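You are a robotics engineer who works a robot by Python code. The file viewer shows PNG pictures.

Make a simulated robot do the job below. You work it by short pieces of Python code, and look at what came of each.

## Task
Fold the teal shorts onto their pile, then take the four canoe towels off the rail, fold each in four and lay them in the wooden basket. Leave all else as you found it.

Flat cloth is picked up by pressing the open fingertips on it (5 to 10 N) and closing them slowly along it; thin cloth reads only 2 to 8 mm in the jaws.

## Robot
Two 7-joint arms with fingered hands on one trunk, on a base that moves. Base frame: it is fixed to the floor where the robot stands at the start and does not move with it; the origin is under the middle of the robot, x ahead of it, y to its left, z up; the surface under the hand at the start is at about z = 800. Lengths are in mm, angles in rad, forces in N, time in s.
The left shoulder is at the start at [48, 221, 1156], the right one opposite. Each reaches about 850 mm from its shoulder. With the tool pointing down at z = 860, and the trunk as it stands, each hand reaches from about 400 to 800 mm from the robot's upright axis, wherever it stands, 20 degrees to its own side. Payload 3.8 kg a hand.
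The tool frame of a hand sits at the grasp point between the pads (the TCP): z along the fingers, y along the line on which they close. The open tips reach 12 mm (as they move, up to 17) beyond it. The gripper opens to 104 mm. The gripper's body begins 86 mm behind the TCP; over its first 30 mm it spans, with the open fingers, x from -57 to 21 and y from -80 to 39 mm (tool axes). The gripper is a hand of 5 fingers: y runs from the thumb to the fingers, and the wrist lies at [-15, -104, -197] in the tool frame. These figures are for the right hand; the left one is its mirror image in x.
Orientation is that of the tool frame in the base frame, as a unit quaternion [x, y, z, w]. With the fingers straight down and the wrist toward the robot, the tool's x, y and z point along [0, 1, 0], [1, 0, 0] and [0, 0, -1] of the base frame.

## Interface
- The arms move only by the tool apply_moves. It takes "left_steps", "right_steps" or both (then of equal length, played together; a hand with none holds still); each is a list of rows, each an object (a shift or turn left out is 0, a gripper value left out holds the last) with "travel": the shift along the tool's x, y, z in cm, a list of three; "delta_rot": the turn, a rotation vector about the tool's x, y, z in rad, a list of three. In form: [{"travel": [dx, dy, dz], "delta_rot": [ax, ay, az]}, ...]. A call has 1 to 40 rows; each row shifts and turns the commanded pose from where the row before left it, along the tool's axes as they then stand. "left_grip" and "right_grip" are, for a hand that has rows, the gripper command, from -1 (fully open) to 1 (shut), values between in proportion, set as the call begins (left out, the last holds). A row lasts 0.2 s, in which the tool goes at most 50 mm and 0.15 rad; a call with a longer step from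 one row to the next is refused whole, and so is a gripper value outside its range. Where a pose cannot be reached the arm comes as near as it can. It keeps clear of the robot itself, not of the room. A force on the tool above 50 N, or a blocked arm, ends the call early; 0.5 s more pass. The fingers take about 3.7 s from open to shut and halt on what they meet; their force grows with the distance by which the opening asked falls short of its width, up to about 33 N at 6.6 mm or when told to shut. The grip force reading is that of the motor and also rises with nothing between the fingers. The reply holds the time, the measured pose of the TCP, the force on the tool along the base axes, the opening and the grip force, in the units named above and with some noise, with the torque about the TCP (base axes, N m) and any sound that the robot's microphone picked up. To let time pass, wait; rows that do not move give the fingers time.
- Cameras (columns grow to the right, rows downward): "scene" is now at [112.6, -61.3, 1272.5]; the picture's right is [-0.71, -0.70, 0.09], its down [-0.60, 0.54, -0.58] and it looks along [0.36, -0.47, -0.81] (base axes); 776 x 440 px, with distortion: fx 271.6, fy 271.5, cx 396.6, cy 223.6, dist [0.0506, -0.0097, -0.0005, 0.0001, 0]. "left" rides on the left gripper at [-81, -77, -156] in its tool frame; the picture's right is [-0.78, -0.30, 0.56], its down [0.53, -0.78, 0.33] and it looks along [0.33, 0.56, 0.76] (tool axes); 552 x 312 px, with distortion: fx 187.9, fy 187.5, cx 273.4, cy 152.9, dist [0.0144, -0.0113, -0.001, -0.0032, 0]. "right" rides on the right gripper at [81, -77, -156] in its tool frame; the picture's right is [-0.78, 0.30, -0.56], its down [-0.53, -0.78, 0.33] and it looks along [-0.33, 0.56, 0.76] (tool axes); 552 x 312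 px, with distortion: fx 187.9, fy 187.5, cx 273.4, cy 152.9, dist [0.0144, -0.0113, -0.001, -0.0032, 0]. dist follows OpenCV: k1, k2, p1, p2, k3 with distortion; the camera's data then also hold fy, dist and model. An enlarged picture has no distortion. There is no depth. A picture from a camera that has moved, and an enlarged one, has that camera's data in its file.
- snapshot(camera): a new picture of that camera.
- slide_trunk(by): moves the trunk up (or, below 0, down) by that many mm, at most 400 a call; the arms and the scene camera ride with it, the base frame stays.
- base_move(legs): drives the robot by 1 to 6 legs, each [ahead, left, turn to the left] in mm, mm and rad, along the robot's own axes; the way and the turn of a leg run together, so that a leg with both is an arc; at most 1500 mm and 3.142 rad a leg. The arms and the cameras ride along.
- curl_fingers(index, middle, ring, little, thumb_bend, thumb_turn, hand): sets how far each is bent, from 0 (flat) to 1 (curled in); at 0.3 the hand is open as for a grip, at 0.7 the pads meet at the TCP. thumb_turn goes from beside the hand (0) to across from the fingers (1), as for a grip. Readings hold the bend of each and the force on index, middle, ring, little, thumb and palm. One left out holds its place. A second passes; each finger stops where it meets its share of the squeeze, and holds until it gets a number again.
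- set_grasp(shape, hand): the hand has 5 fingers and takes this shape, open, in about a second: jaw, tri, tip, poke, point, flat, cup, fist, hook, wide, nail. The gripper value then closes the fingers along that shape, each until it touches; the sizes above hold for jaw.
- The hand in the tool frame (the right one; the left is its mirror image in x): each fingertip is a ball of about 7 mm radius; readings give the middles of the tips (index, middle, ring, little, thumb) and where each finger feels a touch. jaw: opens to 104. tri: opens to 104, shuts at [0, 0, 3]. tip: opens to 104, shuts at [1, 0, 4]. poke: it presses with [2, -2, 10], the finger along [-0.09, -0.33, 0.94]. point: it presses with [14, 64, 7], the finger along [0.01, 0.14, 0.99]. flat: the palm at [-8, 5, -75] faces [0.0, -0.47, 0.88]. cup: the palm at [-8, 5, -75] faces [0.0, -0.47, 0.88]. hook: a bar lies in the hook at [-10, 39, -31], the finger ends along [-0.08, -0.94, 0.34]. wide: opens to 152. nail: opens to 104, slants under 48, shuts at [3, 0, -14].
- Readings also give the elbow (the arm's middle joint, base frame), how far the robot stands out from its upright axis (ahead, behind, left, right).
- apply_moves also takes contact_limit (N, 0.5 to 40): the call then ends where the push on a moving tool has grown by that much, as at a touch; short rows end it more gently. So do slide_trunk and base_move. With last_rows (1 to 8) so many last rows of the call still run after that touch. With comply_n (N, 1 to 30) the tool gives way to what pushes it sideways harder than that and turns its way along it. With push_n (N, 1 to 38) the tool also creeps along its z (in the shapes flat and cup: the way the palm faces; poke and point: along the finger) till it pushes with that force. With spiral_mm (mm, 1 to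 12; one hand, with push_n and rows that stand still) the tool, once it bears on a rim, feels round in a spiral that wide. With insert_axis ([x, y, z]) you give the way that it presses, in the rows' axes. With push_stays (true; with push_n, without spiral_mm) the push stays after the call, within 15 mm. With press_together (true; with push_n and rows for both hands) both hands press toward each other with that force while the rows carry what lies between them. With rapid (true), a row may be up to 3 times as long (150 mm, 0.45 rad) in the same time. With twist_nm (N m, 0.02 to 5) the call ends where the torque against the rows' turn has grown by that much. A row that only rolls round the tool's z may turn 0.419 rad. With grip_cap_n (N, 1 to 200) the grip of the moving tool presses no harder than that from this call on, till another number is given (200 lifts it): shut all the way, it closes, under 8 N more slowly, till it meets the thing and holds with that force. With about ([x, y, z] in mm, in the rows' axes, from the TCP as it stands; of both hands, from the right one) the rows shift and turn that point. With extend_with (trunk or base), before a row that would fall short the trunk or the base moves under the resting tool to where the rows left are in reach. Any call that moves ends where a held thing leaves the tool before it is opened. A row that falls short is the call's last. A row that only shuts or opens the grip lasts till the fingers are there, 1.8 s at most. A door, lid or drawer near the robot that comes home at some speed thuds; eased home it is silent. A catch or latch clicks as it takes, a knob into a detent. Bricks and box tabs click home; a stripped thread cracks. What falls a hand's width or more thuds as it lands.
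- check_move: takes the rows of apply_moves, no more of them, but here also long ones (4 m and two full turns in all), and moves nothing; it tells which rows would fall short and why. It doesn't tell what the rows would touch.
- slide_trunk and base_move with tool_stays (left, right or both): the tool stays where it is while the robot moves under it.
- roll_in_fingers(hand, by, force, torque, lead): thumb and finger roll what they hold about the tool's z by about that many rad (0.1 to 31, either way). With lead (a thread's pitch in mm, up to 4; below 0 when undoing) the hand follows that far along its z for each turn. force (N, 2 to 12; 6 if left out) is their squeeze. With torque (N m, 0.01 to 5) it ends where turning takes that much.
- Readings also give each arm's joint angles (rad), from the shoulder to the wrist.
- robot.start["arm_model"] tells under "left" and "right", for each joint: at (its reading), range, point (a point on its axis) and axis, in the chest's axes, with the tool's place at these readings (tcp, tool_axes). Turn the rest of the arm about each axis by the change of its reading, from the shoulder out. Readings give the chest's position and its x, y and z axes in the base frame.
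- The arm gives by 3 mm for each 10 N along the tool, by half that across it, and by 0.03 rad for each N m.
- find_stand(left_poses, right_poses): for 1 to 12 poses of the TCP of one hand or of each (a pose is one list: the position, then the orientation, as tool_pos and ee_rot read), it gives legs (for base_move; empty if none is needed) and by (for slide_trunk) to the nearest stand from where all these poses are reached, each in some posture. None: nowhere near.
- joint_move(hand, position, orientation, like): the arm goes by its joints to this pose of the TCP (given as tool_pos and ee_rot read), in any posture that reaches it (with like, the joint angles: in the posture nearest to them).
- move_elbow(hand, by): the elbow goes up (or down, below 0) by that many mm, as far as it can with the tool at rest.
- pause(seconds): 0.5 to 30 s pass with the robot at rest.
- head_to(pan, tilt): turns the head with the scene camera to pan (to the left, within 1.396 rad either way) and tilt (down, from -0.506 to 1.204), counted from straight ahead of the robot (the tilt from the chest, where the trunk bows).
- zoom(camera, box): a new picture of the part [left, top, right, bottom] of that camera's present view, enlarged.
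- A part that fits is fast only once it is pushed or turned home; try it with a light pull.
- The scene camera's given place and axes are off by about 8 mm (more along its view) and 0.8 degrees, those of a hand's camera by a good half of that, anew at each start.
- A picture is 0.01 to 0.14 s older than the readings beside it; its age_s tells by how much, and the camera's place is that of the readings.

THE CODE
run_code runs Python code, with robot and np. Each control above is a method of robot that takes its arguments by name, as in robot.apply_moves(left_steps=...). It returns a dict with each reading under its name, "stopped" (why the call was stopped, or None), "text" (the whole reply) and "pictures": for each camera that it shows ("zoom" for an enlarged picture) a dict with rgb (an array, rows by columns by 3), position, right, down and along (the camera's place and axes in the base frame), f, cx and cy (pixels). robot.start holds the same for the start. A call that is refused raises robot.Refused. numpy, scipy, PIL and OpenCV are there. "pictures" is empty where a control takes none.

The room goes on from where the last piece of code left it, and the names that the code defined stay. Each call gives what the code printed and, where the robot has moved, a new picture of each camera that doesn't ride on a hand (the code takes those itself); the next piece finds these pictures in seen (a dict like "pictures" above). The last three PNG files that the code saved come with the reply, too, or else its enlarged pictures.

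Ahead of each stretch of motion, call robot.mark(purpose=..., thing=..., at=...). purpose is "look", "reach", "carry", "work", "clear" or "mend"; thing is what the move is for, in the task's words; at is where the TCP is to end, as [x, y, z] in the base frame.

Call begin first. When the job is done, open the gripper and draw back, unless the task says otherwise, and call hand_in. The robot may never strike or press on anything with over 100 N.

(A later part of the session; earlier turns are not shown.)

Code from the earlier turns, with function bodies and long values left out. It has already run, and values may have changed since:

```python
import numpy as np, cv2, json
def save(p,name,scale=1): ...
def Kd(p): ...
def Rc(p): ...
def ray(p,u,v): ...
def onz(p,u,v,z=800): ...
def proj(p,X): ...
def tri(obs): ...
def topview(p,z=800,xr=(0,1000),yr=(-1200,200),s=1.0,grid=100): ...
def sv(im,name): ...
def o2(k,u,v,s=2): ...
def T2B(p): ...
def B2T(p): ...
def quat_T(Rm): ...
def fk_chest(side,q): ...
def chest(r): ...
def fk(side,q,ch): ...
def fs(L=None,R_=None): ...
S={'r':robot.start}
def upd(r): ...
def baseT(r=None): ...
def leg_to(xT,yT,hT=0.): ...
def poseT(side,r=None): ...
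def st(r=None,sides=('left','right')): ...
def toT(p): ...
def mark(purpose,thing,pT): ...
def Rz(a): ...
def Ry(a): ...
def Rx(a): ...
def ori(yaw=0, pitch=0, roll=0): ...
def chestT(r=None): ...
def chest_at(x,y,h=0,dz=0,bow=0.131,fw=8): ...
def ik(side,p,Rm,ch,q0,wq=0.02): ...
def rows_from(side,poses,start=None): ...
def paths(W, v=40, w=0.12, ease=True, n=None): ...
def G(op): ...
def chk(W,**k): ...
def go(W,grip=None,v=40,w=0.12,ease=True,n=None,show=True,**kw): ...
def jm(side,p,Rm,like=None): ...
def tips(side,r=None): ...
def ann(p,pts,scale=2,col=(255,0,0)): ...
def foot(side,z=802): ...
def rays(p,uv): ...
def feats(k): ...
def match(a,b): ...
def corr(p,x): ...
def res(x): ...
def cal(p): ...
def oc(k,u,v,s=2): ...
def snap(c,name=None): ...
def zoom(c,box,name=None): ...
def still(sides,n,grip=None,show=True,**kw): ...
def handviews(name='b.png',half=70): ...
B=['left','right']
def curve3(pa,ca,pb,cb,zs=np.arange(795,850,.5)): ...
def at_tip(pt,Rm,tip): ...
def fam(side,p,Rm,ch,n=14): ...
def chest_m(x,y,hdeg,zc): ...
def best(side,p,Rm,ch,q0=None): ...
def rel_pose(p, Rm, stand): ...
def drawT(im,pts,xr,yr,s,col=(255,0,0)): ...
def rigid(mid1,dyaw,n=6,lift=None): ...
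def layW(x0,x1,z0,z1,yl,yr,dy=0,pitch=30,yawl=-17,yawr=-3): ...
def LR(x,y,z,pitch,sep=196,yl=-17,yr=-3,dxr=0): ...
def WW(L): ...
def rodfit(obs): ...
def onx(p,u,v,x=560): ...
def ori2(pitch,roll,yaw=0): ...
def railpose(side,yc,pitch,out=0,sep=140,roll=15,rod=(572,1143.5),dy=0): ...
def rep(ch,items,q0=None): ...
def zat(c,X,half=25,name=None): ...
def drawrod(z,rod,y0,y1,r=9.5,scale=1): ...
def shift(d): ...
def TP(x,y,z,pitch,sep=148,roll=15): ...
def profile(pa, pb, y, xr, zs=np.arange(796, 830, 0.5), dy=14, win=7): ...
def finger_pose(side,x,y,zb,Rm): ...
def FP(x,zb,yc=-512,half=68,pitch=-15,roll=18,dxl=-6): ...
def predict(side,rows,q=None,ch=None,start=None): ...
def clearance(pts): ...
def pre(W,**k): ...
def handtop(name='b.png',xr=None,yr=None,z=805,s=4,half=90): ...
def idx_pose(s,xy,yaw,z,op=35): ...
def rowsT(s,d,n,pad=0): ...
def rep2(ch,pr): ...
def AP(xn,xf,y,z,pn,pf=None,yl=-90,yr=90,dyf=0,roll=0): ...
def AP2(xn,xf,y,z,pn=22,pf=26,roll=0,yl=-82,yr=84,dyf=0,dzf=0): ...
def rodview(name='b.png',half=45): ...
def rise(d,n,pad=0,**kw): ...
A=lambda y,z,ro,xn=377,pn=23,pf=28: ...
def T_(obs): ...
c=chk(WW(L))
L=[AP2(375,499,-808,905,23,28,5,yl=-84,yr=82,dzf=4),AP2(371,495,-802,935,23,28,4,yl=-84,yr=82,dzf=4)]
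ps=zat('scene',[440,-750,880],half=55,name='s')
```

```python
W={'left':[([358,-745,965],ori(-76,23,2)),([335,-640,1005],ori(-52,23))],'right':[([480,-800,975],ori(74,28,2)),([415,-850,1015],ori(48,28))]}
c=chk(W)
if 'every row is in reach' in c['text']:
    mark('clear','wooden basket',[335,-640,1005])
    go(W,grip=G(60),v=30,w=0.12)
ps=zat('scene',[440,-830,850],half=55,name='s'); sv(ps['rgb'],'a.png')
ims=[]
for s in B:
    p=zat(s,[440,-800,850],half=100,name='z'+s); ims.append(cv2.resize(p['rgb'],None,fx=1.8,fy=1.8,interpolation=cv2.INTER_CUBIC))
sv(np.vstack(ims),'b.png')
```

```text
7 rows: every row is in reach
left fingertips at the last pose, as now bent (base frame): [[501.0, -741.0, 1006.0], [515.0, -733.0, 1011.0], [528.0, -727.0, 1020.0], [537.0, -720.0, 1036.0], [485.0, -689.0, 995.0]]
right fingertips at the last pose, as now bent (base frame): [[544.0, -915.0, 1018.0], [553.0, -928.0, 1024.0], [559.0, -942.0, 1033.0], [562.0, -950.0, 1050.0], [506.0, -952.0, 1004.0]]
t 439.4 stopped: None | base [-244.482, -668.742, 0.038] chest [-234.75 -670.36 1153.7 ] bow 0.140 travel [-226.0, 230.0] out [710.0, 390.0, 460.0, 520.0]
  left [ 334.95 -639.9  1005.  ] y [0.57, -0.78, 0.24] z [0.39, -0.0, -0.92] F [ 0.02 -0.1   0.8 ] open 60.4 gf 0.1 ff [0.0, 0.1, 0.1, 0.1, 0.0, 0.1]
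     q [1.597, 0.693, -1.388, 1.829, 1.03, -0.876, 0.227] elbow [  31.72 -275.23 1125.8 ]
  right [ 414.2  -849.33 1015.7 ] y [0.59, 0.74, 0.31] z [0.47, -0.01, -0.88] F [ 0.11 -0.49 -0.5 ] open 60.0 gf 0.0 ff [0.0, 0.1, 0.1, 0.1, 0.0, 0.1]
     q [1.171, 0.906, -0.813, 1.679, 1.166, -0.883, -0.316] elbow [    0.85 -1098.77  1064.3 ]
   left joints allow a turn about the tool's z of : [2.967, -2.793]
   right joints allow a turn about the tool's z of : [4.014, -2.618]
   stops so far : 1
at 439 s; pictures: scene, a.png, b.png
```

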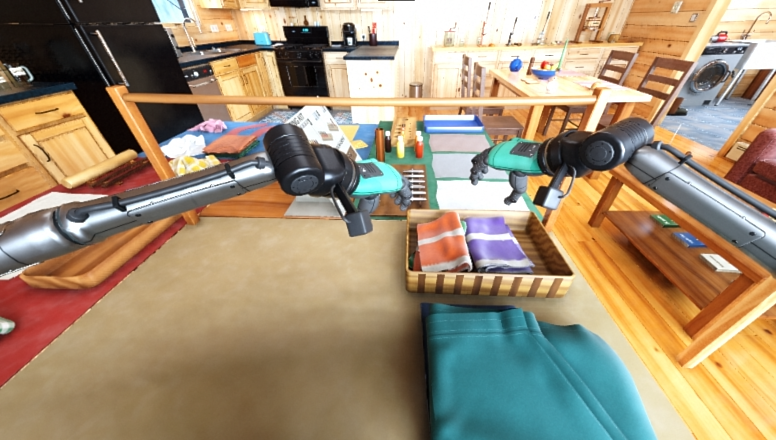

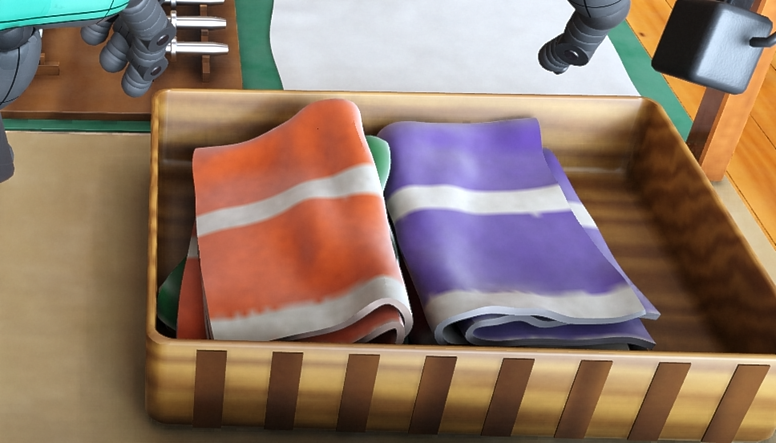

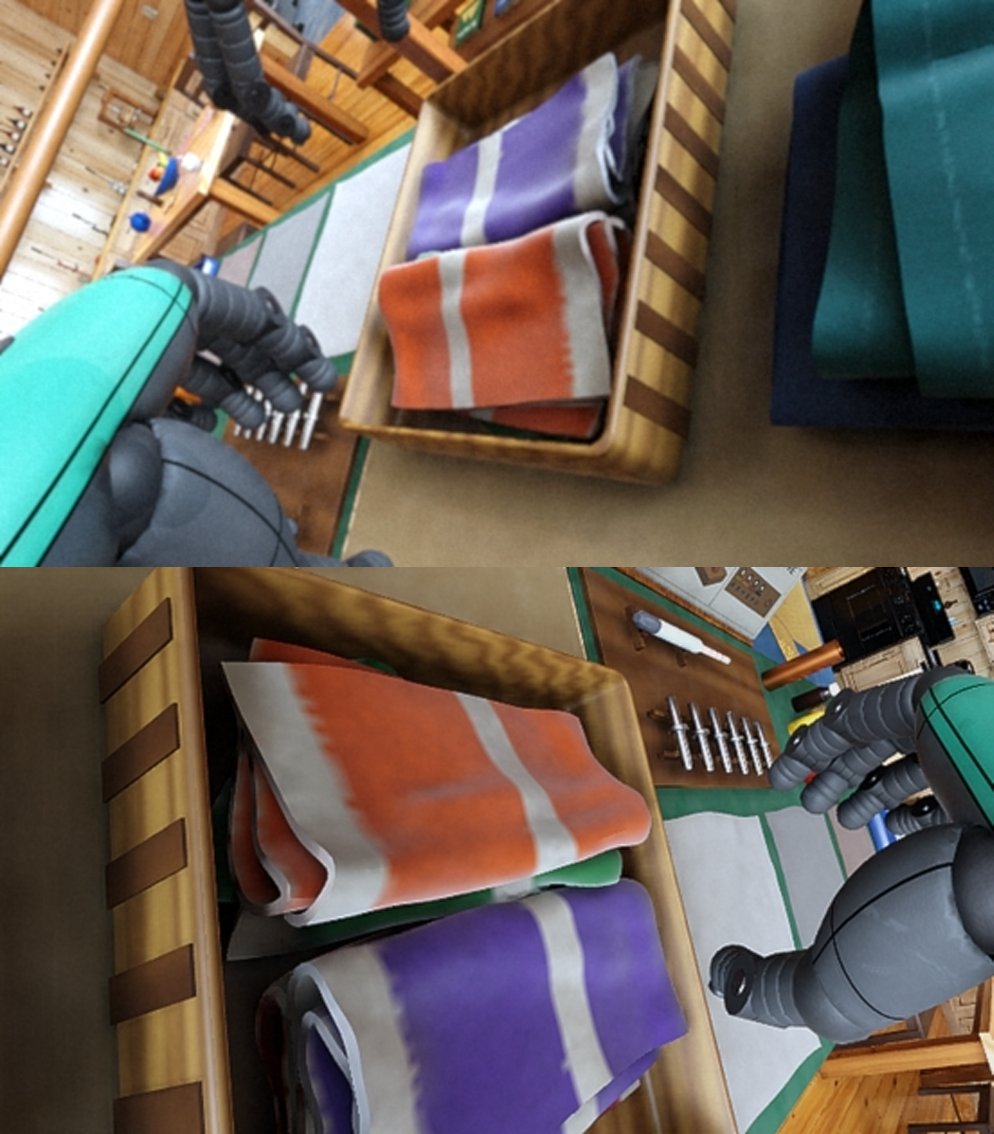

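```python
pr=S.get('zright') if isinstance(S,dict) and 'zright' in S else None
ps=zat('scene',[440,-830,850],half=55,name='s'); pr=zat('right',[440,-800,850],half=100,name='r')
f=lambda u,v:(u/1.8,(v-567)/1.8)
for nm,a_,b_ in [('far fold top',(340,99),f(650,822)),('far left',(194,149),f(572,712)),('near left top',(212,342),f(221,662)),('stripe left',(197,227),f(470,695)),('purple far right',(538,119),f(686,1035))]:
    print(nm,T_([(ps,*a_),(pr,*b_)]))
p=zoom('scene',[380,270,700,440],'q'); sv(p['rgb'],'a.png')
p=zoom('scene',[0,80,440,330],'q'); sv(p['rgb'],'b.png')
```

```text
far fold top (array([ 522.5, -803.7,  886.8]), array([0.1, 0.1]))
far left (array([ 521.3, -709.3,  845.1]), array([0.2, 0.2]))
near left top (array([ 340.2, -714.1,  846.9]), array([1.1, 1.1]))
stripe left (array([ 445.6, -708.6,  841.6]), array([1.2, 1.2]))
purple far right (array([ 531.9, -939.7,  866.3]), array([0.4, 0.4]))
at 439 s; pictures: a.png, b.png
```

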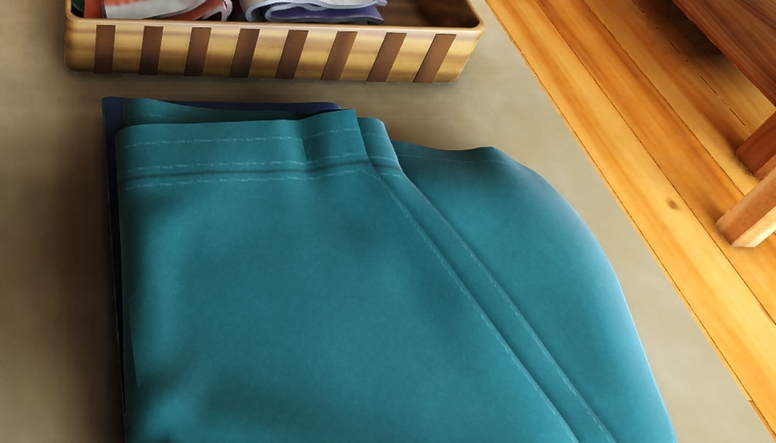

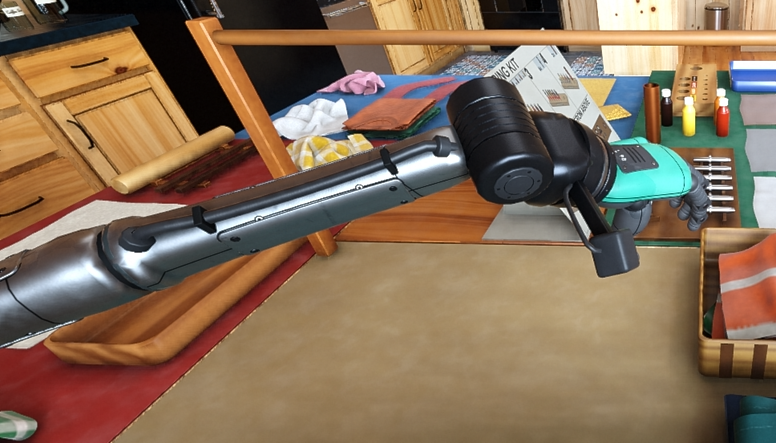

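```python
W={'left':[([215,-520,1030],ori(-20,15))],'right':[([235,-850,1035],ori(20,15))]}
c=chk(W)
if 'every row is in reach' in c['text']:
    mark('clear','hands clear of the wooden basket',[215,-520,1030])
    go(W,grip=-1.0,v=36,w=0.12)
ps=zat('scene',[440,-830,850],half=55,name='s'); sv(ps['rgb'],'a.png')
ims=[]
for s in B:
    p=snap(s); ims.append(cv2.resize(p['rgb'],None,fx=1.8,fy=1.8,interpolation=cv2.INTER_CUBIC))
sv(np.vstack(ims),'b.png')
```

```text
6 rows: every row is in reach
left fingertips at the last pose, as now bent (base frame): [[433.0, -595.0, 1034.0], [442.0, -580.0, 1036.0], [451.0, -567.0, 1041.0], [458.0, -554.0, 1055.0], [376.0, -549.0, 1018.0]]
right fingertips at the last pose, as now bent (base frame): [[386.0, -885.0, 1039.0], [388.0, -901.0, 1040.0], [390.0, -918.0, 1046.0], [390.0, -932.0, 1059.0], [315.0, -900.0, 1022.0]]
t 441.4 stopped: None | base [-244.459, -668.84, 0.038] chest [-234.42 -670.49 1153.2 ] bow 0.141 travel [-226.0, 230.0] out [550.0, 390.0, 550.0, 570.0]
  left [ 214.63 -520.22 1029.7 ] y [0.91, -0.35, 0.24] z [0.26, 0.0, -0.97] F [ 0.05 -0.19  0.2 ] open 94.6 gf 0.0 ff [0.0, 0.0, 0.0, 0.0, 0.1, 0.1]
     q [1.585, 1.182, -1.26, 2.396, 0.96, -1.192, 0.873] elbow [ -77.22 -183.5  1140.  ]
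  right [ 235.56 -850.58 1033.9 ] y [0.91, 0.34, 0.25] z [0.26, 0.0, -0.97] F [-0.05 -0.22 -0.4 ] open 93.9 gf 0.1 ff [0.0, 0.1, 0.1, 0.0, 0.0, 0.1]
     q [1.04, 1.281, -0.675, 2.386, 0.986, -1.227, 0.707] elbow [  -82.93 -1160.64  1103.  ]
   left joints allow a turn about the tool's z of : [3.84, -1.92]
   right joints allow a turn about the tool's z of : [2.094, -3.665]
   stops so far : 1
at 442 s; pictures: scene, a.png, b.png
```

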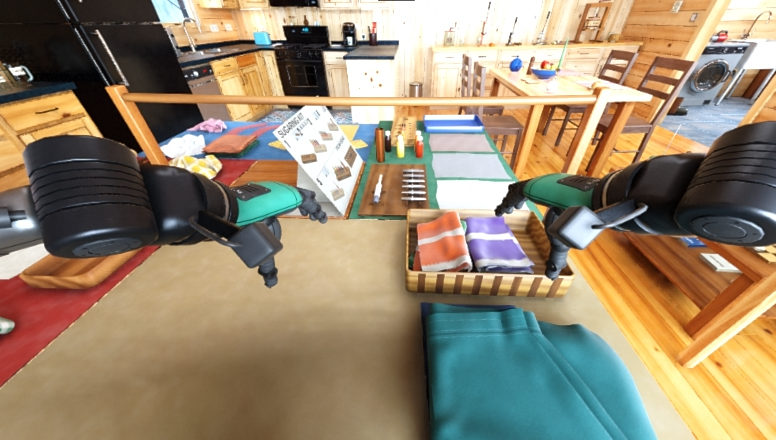

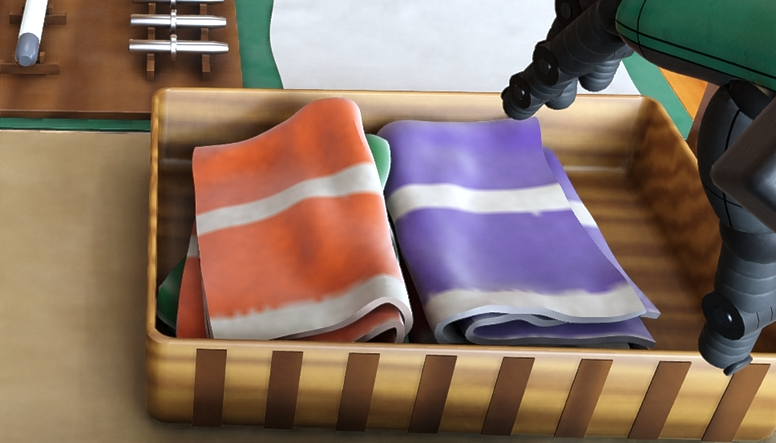

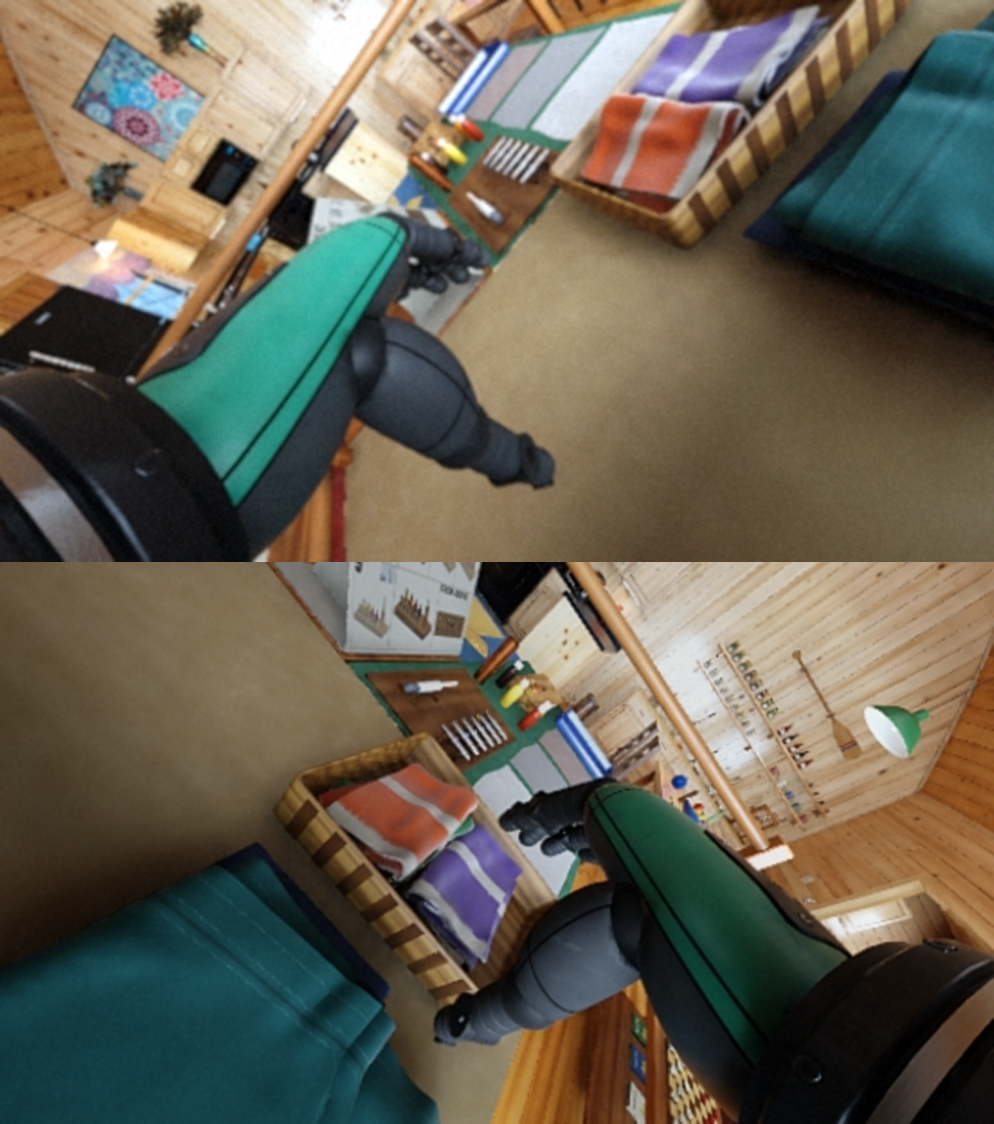

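Request:
hand_in()

```text
Handed in.
```

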